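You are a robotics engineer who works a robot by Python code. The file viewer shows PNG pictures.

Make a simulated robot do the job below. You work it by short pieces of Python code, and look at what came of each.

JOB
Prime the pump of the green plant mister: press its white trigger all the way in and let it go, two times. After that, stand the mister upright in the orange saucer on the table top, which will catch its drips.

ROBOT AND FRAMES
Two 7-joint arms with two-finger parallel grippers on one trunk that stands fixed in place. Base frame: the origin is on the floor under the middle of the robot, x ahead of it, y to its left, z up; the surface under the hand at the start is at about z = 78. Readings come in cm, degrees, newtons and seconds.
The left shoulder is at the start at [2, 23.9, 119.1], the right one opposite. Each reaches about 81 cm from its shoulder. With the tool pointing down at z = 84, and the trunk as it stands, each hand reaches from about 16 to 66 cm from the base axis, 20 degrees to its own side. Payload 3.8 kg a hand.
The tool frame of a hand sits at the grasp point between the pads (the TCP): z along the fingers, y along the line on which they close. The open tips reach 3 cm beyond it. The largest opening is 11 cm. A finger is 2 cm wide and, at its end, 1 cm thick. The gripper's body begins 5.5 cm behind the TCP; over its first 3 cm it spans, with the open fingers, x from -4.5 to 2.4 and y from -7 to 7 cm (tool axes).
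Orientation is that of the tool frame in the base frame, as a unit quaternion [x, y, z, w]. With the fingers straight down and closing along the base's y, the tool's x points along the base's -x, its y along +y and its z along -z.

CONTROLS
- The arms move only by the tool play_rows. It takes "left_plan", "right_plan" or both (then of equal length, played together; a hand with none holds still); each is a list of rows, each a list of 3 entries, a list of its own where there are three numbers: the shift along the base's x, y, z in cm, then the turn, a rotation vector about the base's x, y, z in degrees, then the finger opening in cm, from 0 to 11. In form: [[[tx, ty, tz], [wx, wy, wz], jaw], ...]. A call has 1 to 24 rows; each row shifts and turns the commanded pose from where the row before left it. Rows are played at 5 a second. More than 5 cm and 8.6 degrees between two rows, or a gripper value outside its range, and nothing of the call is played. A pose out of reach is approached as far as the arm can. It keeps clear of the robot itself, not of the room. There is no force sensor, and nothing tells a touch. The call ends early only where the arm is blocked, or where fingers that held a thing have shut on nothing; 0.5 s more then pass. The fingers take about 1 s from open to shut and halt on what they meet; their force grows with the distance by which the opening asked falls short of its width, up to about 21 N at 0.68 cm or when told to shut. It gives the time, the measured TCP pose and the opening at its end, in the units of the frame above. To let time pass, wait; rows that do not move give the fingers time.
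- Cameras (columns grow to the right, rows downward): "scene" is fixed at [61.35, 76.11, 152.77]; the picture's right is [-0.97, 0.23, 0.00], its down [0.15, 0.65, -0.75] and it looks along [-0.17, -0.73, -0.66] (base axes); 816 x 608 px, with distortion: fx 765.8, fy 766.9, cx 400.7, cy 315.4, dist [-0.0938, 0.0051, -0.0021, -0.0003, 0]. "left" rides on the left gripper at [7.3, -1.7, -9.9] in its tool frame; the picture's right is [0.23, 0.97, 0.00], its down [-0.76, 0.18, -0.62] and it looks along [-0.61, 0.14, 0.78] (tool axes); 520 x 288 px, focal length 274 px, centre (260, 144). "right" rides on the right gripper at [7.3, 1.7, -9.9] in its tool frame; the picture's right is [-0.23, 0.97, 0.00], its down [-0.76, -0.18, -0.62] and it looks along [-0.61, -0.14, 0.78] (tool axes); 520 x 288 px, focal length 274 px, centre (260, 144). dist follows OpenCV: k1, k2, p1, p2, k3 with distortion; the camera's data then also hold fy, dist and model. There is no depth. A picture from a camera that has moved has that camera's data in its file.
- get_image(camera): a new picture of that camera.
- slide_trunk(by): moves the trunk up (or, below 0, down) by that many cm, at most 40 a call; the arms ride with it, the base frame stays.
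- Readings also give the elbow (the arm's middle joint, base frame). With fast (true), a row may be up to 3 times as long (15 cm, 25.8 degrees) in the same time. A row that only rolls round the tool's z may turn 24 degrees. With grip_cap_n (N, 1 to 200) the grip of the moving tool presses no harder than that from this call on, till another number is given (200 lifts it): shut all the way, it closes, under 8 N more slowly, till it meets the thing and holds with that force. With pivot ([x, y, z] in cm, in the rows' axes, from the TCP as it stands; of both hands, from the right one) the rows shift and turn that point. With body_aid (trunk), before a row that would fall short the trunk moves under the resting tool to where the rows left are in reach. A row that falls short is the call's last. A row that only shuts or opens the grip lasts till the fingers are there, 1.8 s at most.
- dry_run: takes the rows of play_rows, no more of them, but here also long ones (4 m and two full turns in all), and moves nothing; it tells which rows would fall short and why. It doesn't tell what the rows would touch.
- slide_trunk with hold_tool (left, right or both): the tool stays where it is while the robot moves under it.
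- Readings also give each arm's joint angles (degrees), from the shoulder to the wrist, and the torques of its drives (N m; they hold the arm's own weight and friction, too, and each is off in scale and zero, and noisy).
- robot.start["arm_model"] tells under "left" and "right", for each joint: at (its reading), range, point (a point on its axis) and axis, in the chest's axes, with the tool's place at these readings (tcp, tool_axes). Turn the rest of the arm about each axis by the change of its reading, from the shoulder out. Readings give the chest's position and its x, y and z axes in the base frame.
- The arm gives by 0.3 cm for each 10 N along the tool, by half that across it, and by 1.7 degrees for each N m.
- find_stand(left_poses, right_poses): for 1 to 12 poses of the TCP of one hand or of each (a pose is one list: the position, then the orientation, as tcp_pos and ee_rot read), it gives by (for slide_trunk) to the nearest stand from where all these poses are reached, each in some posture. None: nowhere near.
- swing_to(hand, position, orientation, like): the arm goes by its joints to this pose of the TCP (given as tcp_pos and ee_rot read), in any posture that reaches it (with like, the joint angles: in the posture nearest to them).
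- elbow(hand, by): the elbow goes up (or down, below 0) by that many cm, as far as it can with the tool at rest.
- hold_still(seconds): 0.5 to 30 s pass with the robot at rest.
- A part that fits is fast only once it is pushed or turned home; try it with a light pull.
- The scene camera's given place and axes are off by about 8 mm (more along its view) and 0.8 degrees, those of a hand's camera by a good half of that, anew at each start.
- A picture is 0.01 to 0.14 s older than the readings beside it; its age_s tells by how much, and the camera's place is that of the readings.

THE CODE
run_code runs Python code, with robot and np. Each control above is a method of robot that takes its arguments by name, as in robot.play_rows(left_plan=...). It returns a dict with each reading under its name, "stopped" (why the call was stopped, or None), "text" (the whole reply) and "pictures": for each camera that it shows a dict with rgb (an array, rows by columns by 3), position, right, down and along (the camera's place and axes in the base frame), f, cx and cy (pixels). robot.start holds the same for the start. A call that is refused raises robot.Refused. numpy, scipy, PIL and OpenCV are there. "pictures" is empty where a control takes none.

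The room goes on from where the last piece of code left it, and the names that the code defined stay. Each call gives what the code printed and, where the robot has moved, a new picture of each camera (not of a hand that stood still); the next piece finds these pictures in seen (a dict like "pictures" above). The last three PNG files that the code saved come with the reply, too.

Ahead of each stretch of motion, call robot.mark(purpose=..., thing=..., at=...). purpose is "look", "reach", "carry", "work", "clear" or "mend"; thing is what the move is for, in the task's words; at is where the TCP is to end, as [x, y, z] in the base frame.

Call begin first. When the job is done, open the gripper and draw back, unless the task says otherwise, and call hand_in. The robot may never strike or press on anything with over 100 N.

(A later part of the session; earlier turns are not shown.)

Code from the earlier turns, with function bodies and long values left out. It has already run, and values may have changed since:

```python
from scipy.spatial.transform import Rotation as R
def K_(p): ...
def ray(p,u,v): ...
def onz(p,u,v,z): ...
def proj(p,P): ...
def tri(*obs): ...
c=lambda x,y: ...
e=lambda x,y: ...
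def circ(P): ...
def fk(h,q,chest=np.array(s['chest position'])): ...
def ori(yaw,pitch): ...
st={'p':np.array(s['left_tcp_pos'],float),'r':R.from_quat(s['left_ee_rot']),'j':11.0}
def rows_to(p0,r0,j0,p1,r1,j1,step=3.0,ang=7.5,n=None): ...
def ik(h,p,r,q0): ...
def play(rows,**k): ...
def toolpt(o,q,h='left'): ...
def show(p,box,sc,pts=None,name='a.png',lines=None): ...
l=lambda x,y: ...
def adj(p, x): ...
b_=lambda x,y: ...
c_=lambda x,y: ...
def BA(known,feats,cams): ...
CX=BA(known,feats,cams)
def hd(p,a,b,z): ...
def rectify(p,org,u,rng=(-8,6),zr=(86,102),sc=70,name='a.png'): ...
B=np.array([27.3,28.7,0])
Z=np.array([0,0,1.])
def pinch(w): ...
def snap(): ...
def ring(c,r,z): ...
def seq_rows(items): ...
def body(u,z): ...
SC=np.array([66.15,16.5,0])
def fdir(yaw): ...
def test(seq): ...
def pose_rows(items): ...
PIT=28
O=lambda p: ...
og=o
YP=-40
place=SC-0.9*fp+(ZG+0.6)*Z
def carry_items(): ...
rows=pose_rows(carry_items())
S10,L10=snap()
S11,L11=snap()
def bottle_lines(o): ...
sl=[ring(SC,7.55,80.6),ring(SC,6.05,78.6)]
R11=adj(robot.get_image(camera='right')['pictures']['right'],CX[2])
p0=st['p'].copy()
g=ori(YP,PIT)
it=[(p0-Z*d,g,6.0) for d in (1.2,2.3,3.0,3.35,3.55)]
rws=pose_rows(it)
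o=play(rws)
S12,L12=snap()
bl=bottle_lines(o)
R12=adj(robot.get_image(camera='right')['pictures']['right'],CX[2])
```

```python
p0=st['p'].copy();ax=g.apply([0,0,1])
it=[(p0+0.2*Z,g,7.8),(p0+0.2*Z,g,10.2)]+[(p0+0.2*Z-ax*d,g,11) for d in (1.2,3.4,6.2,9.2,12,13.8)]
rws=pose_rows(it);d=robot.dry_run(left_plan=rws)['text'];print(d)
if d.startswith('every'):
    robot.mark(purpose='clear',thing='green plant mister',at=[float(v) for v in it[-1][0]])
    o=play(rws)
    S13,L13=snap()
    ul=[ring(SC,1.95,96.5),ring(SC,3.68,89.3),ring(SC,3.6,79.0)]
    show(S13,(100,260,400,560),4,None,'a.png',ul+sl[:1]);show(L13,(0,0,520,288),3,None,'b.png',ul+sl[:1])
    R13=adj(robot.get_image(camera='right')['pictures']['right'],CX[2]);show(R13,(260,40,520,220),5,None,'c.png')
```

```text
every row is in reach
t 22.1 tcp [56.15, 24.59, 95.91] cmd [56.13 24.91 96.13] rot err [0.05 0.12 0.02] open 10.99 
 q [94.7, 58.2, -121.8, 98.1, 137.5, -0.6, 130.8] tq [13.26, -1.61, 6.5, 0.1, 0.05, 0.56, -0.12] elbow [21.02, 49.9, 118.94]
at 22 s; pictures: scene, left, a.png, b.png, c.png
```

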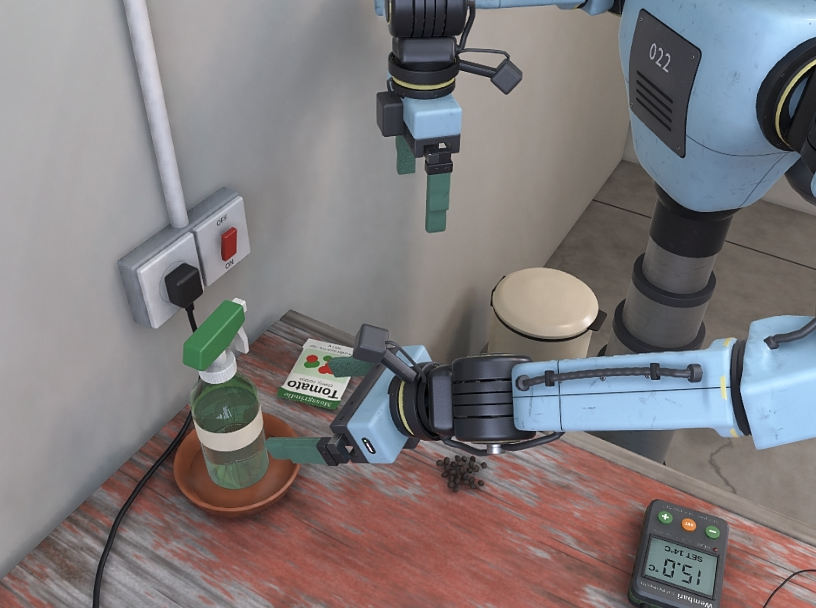

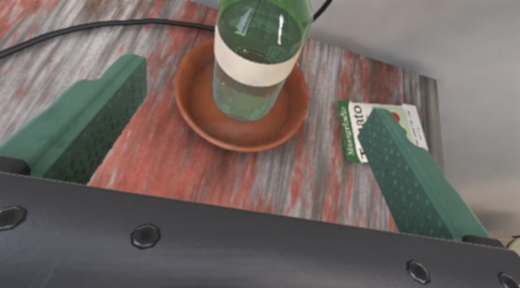

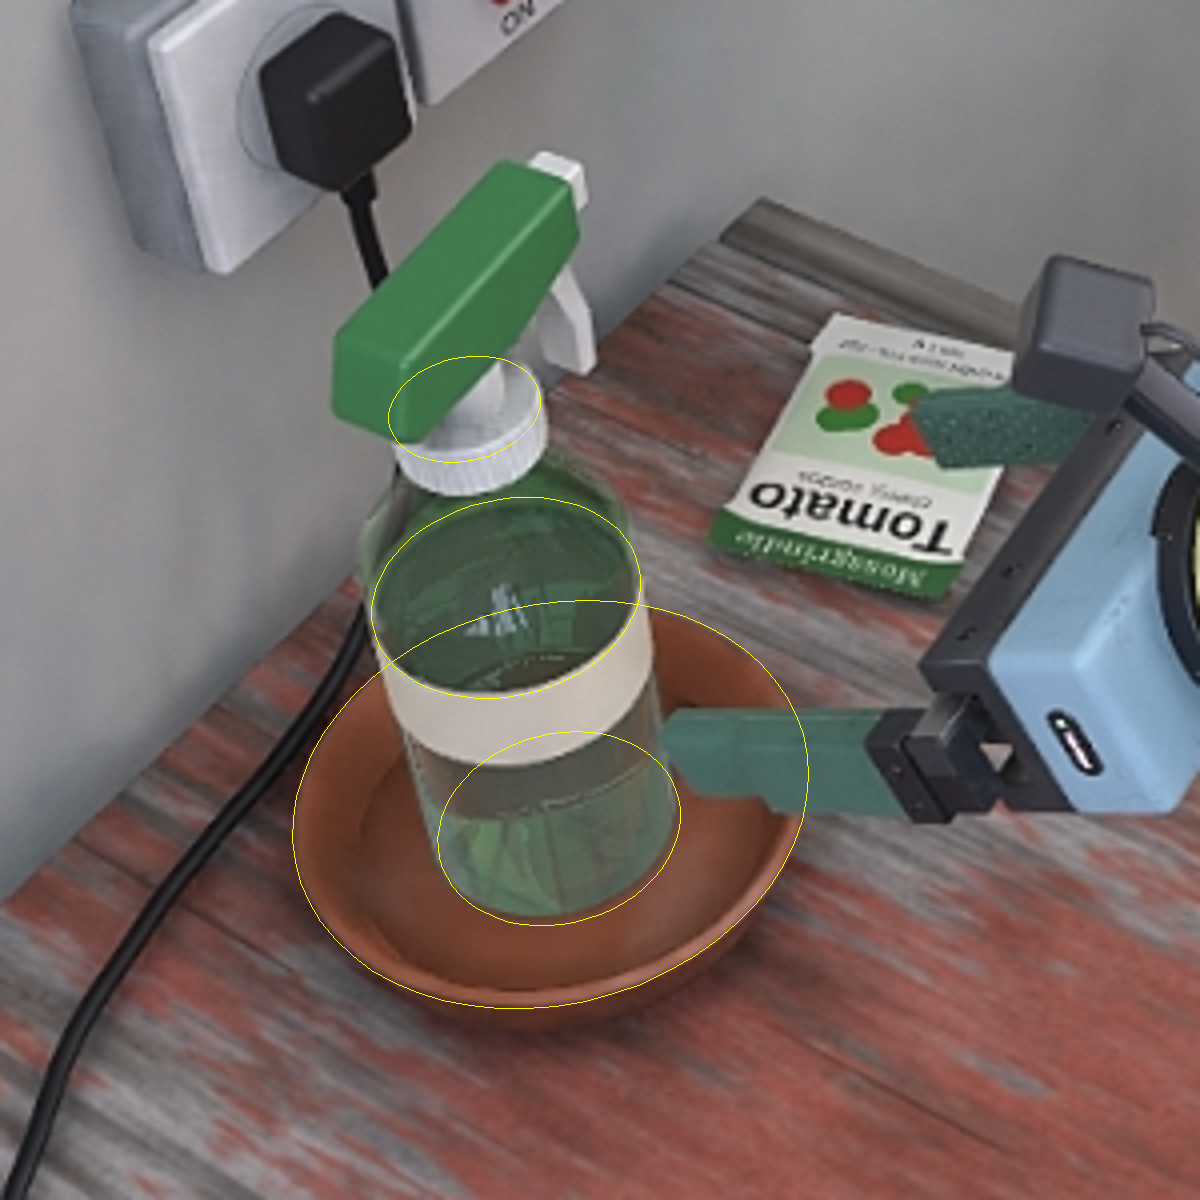

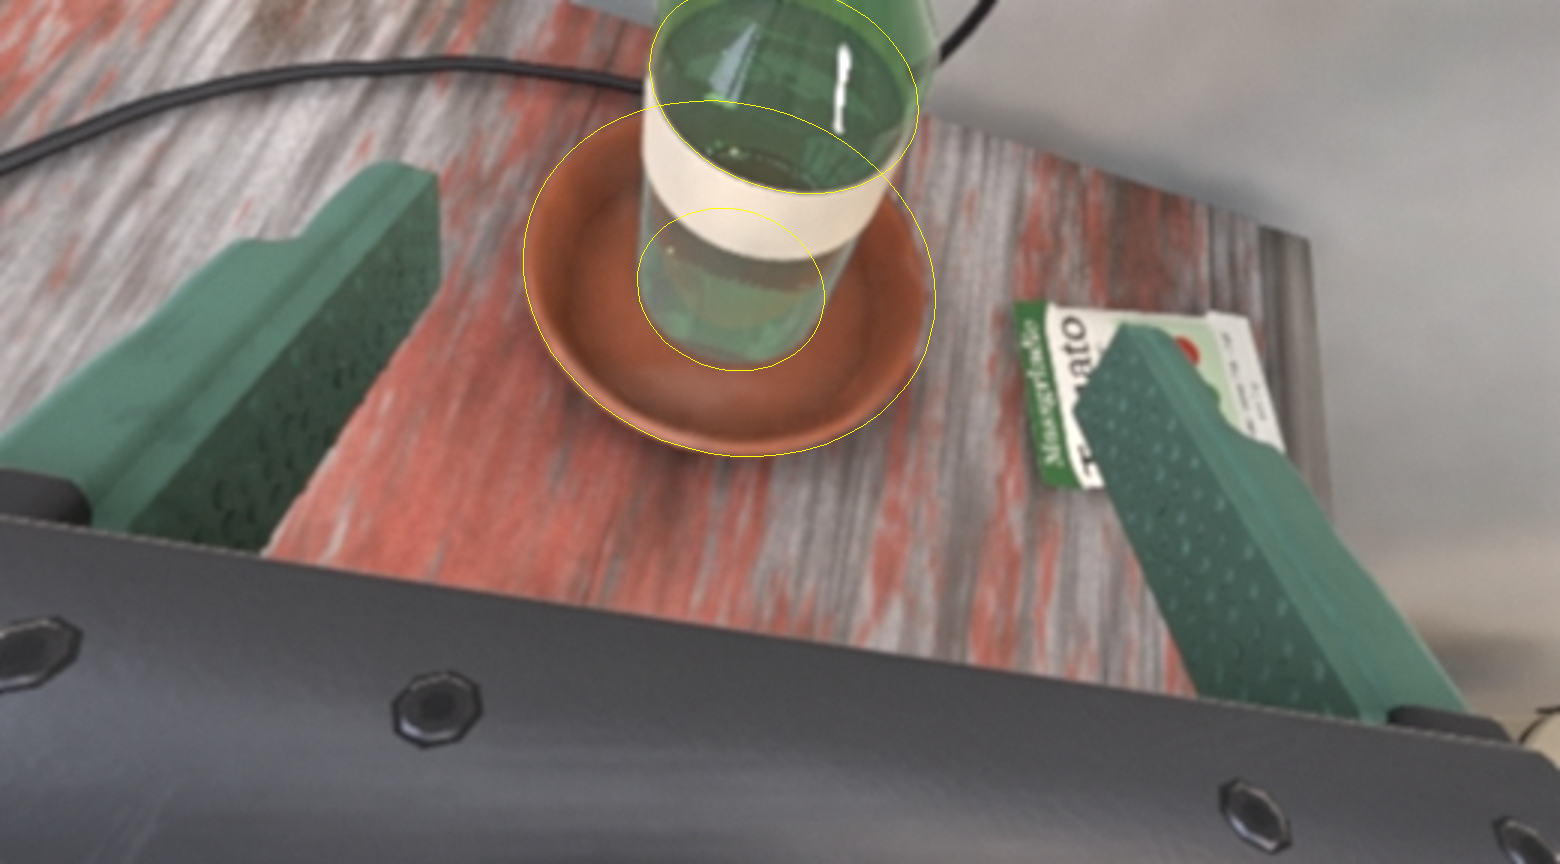

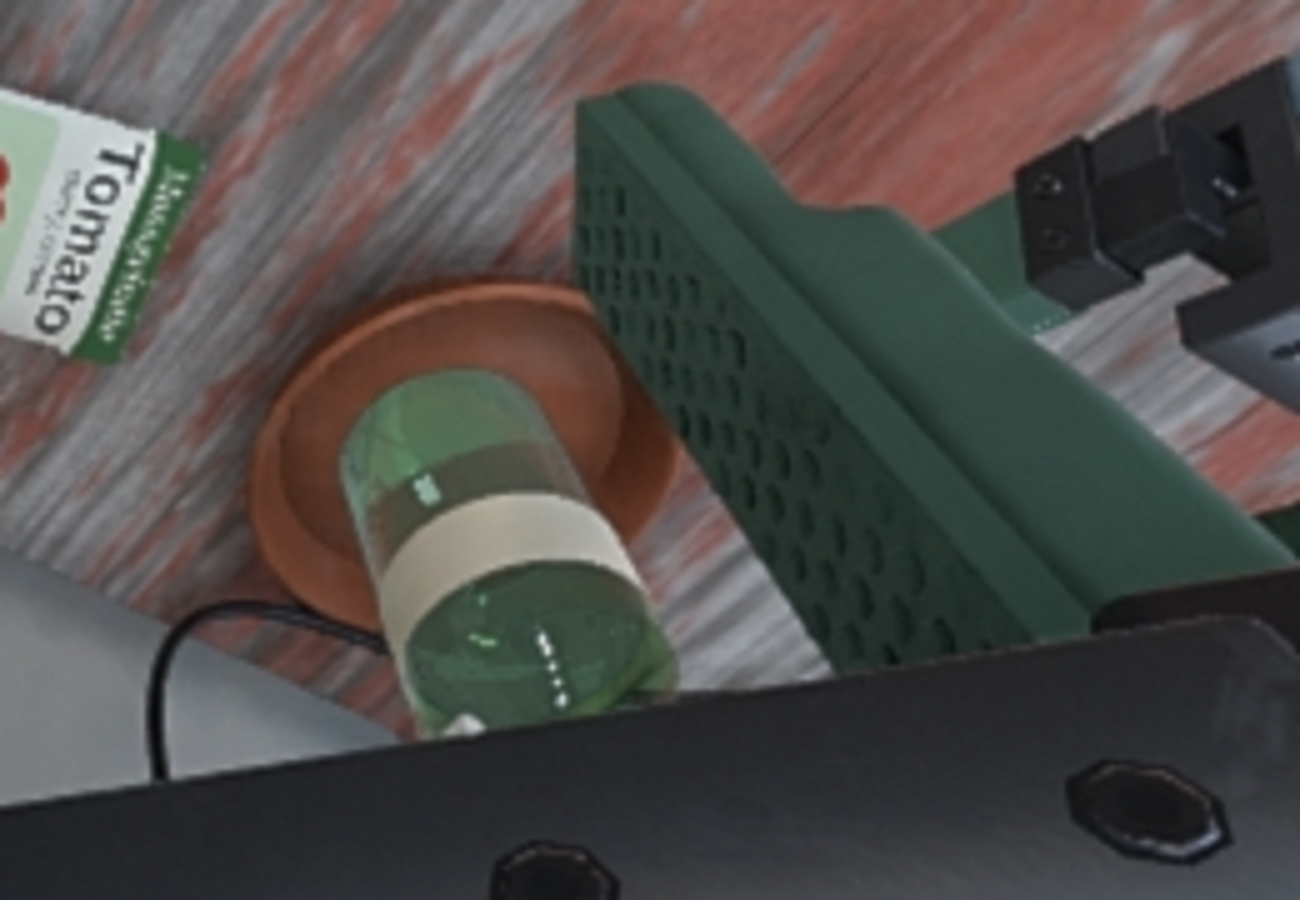

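Request:
hand_in()

```text
Handed in.
```

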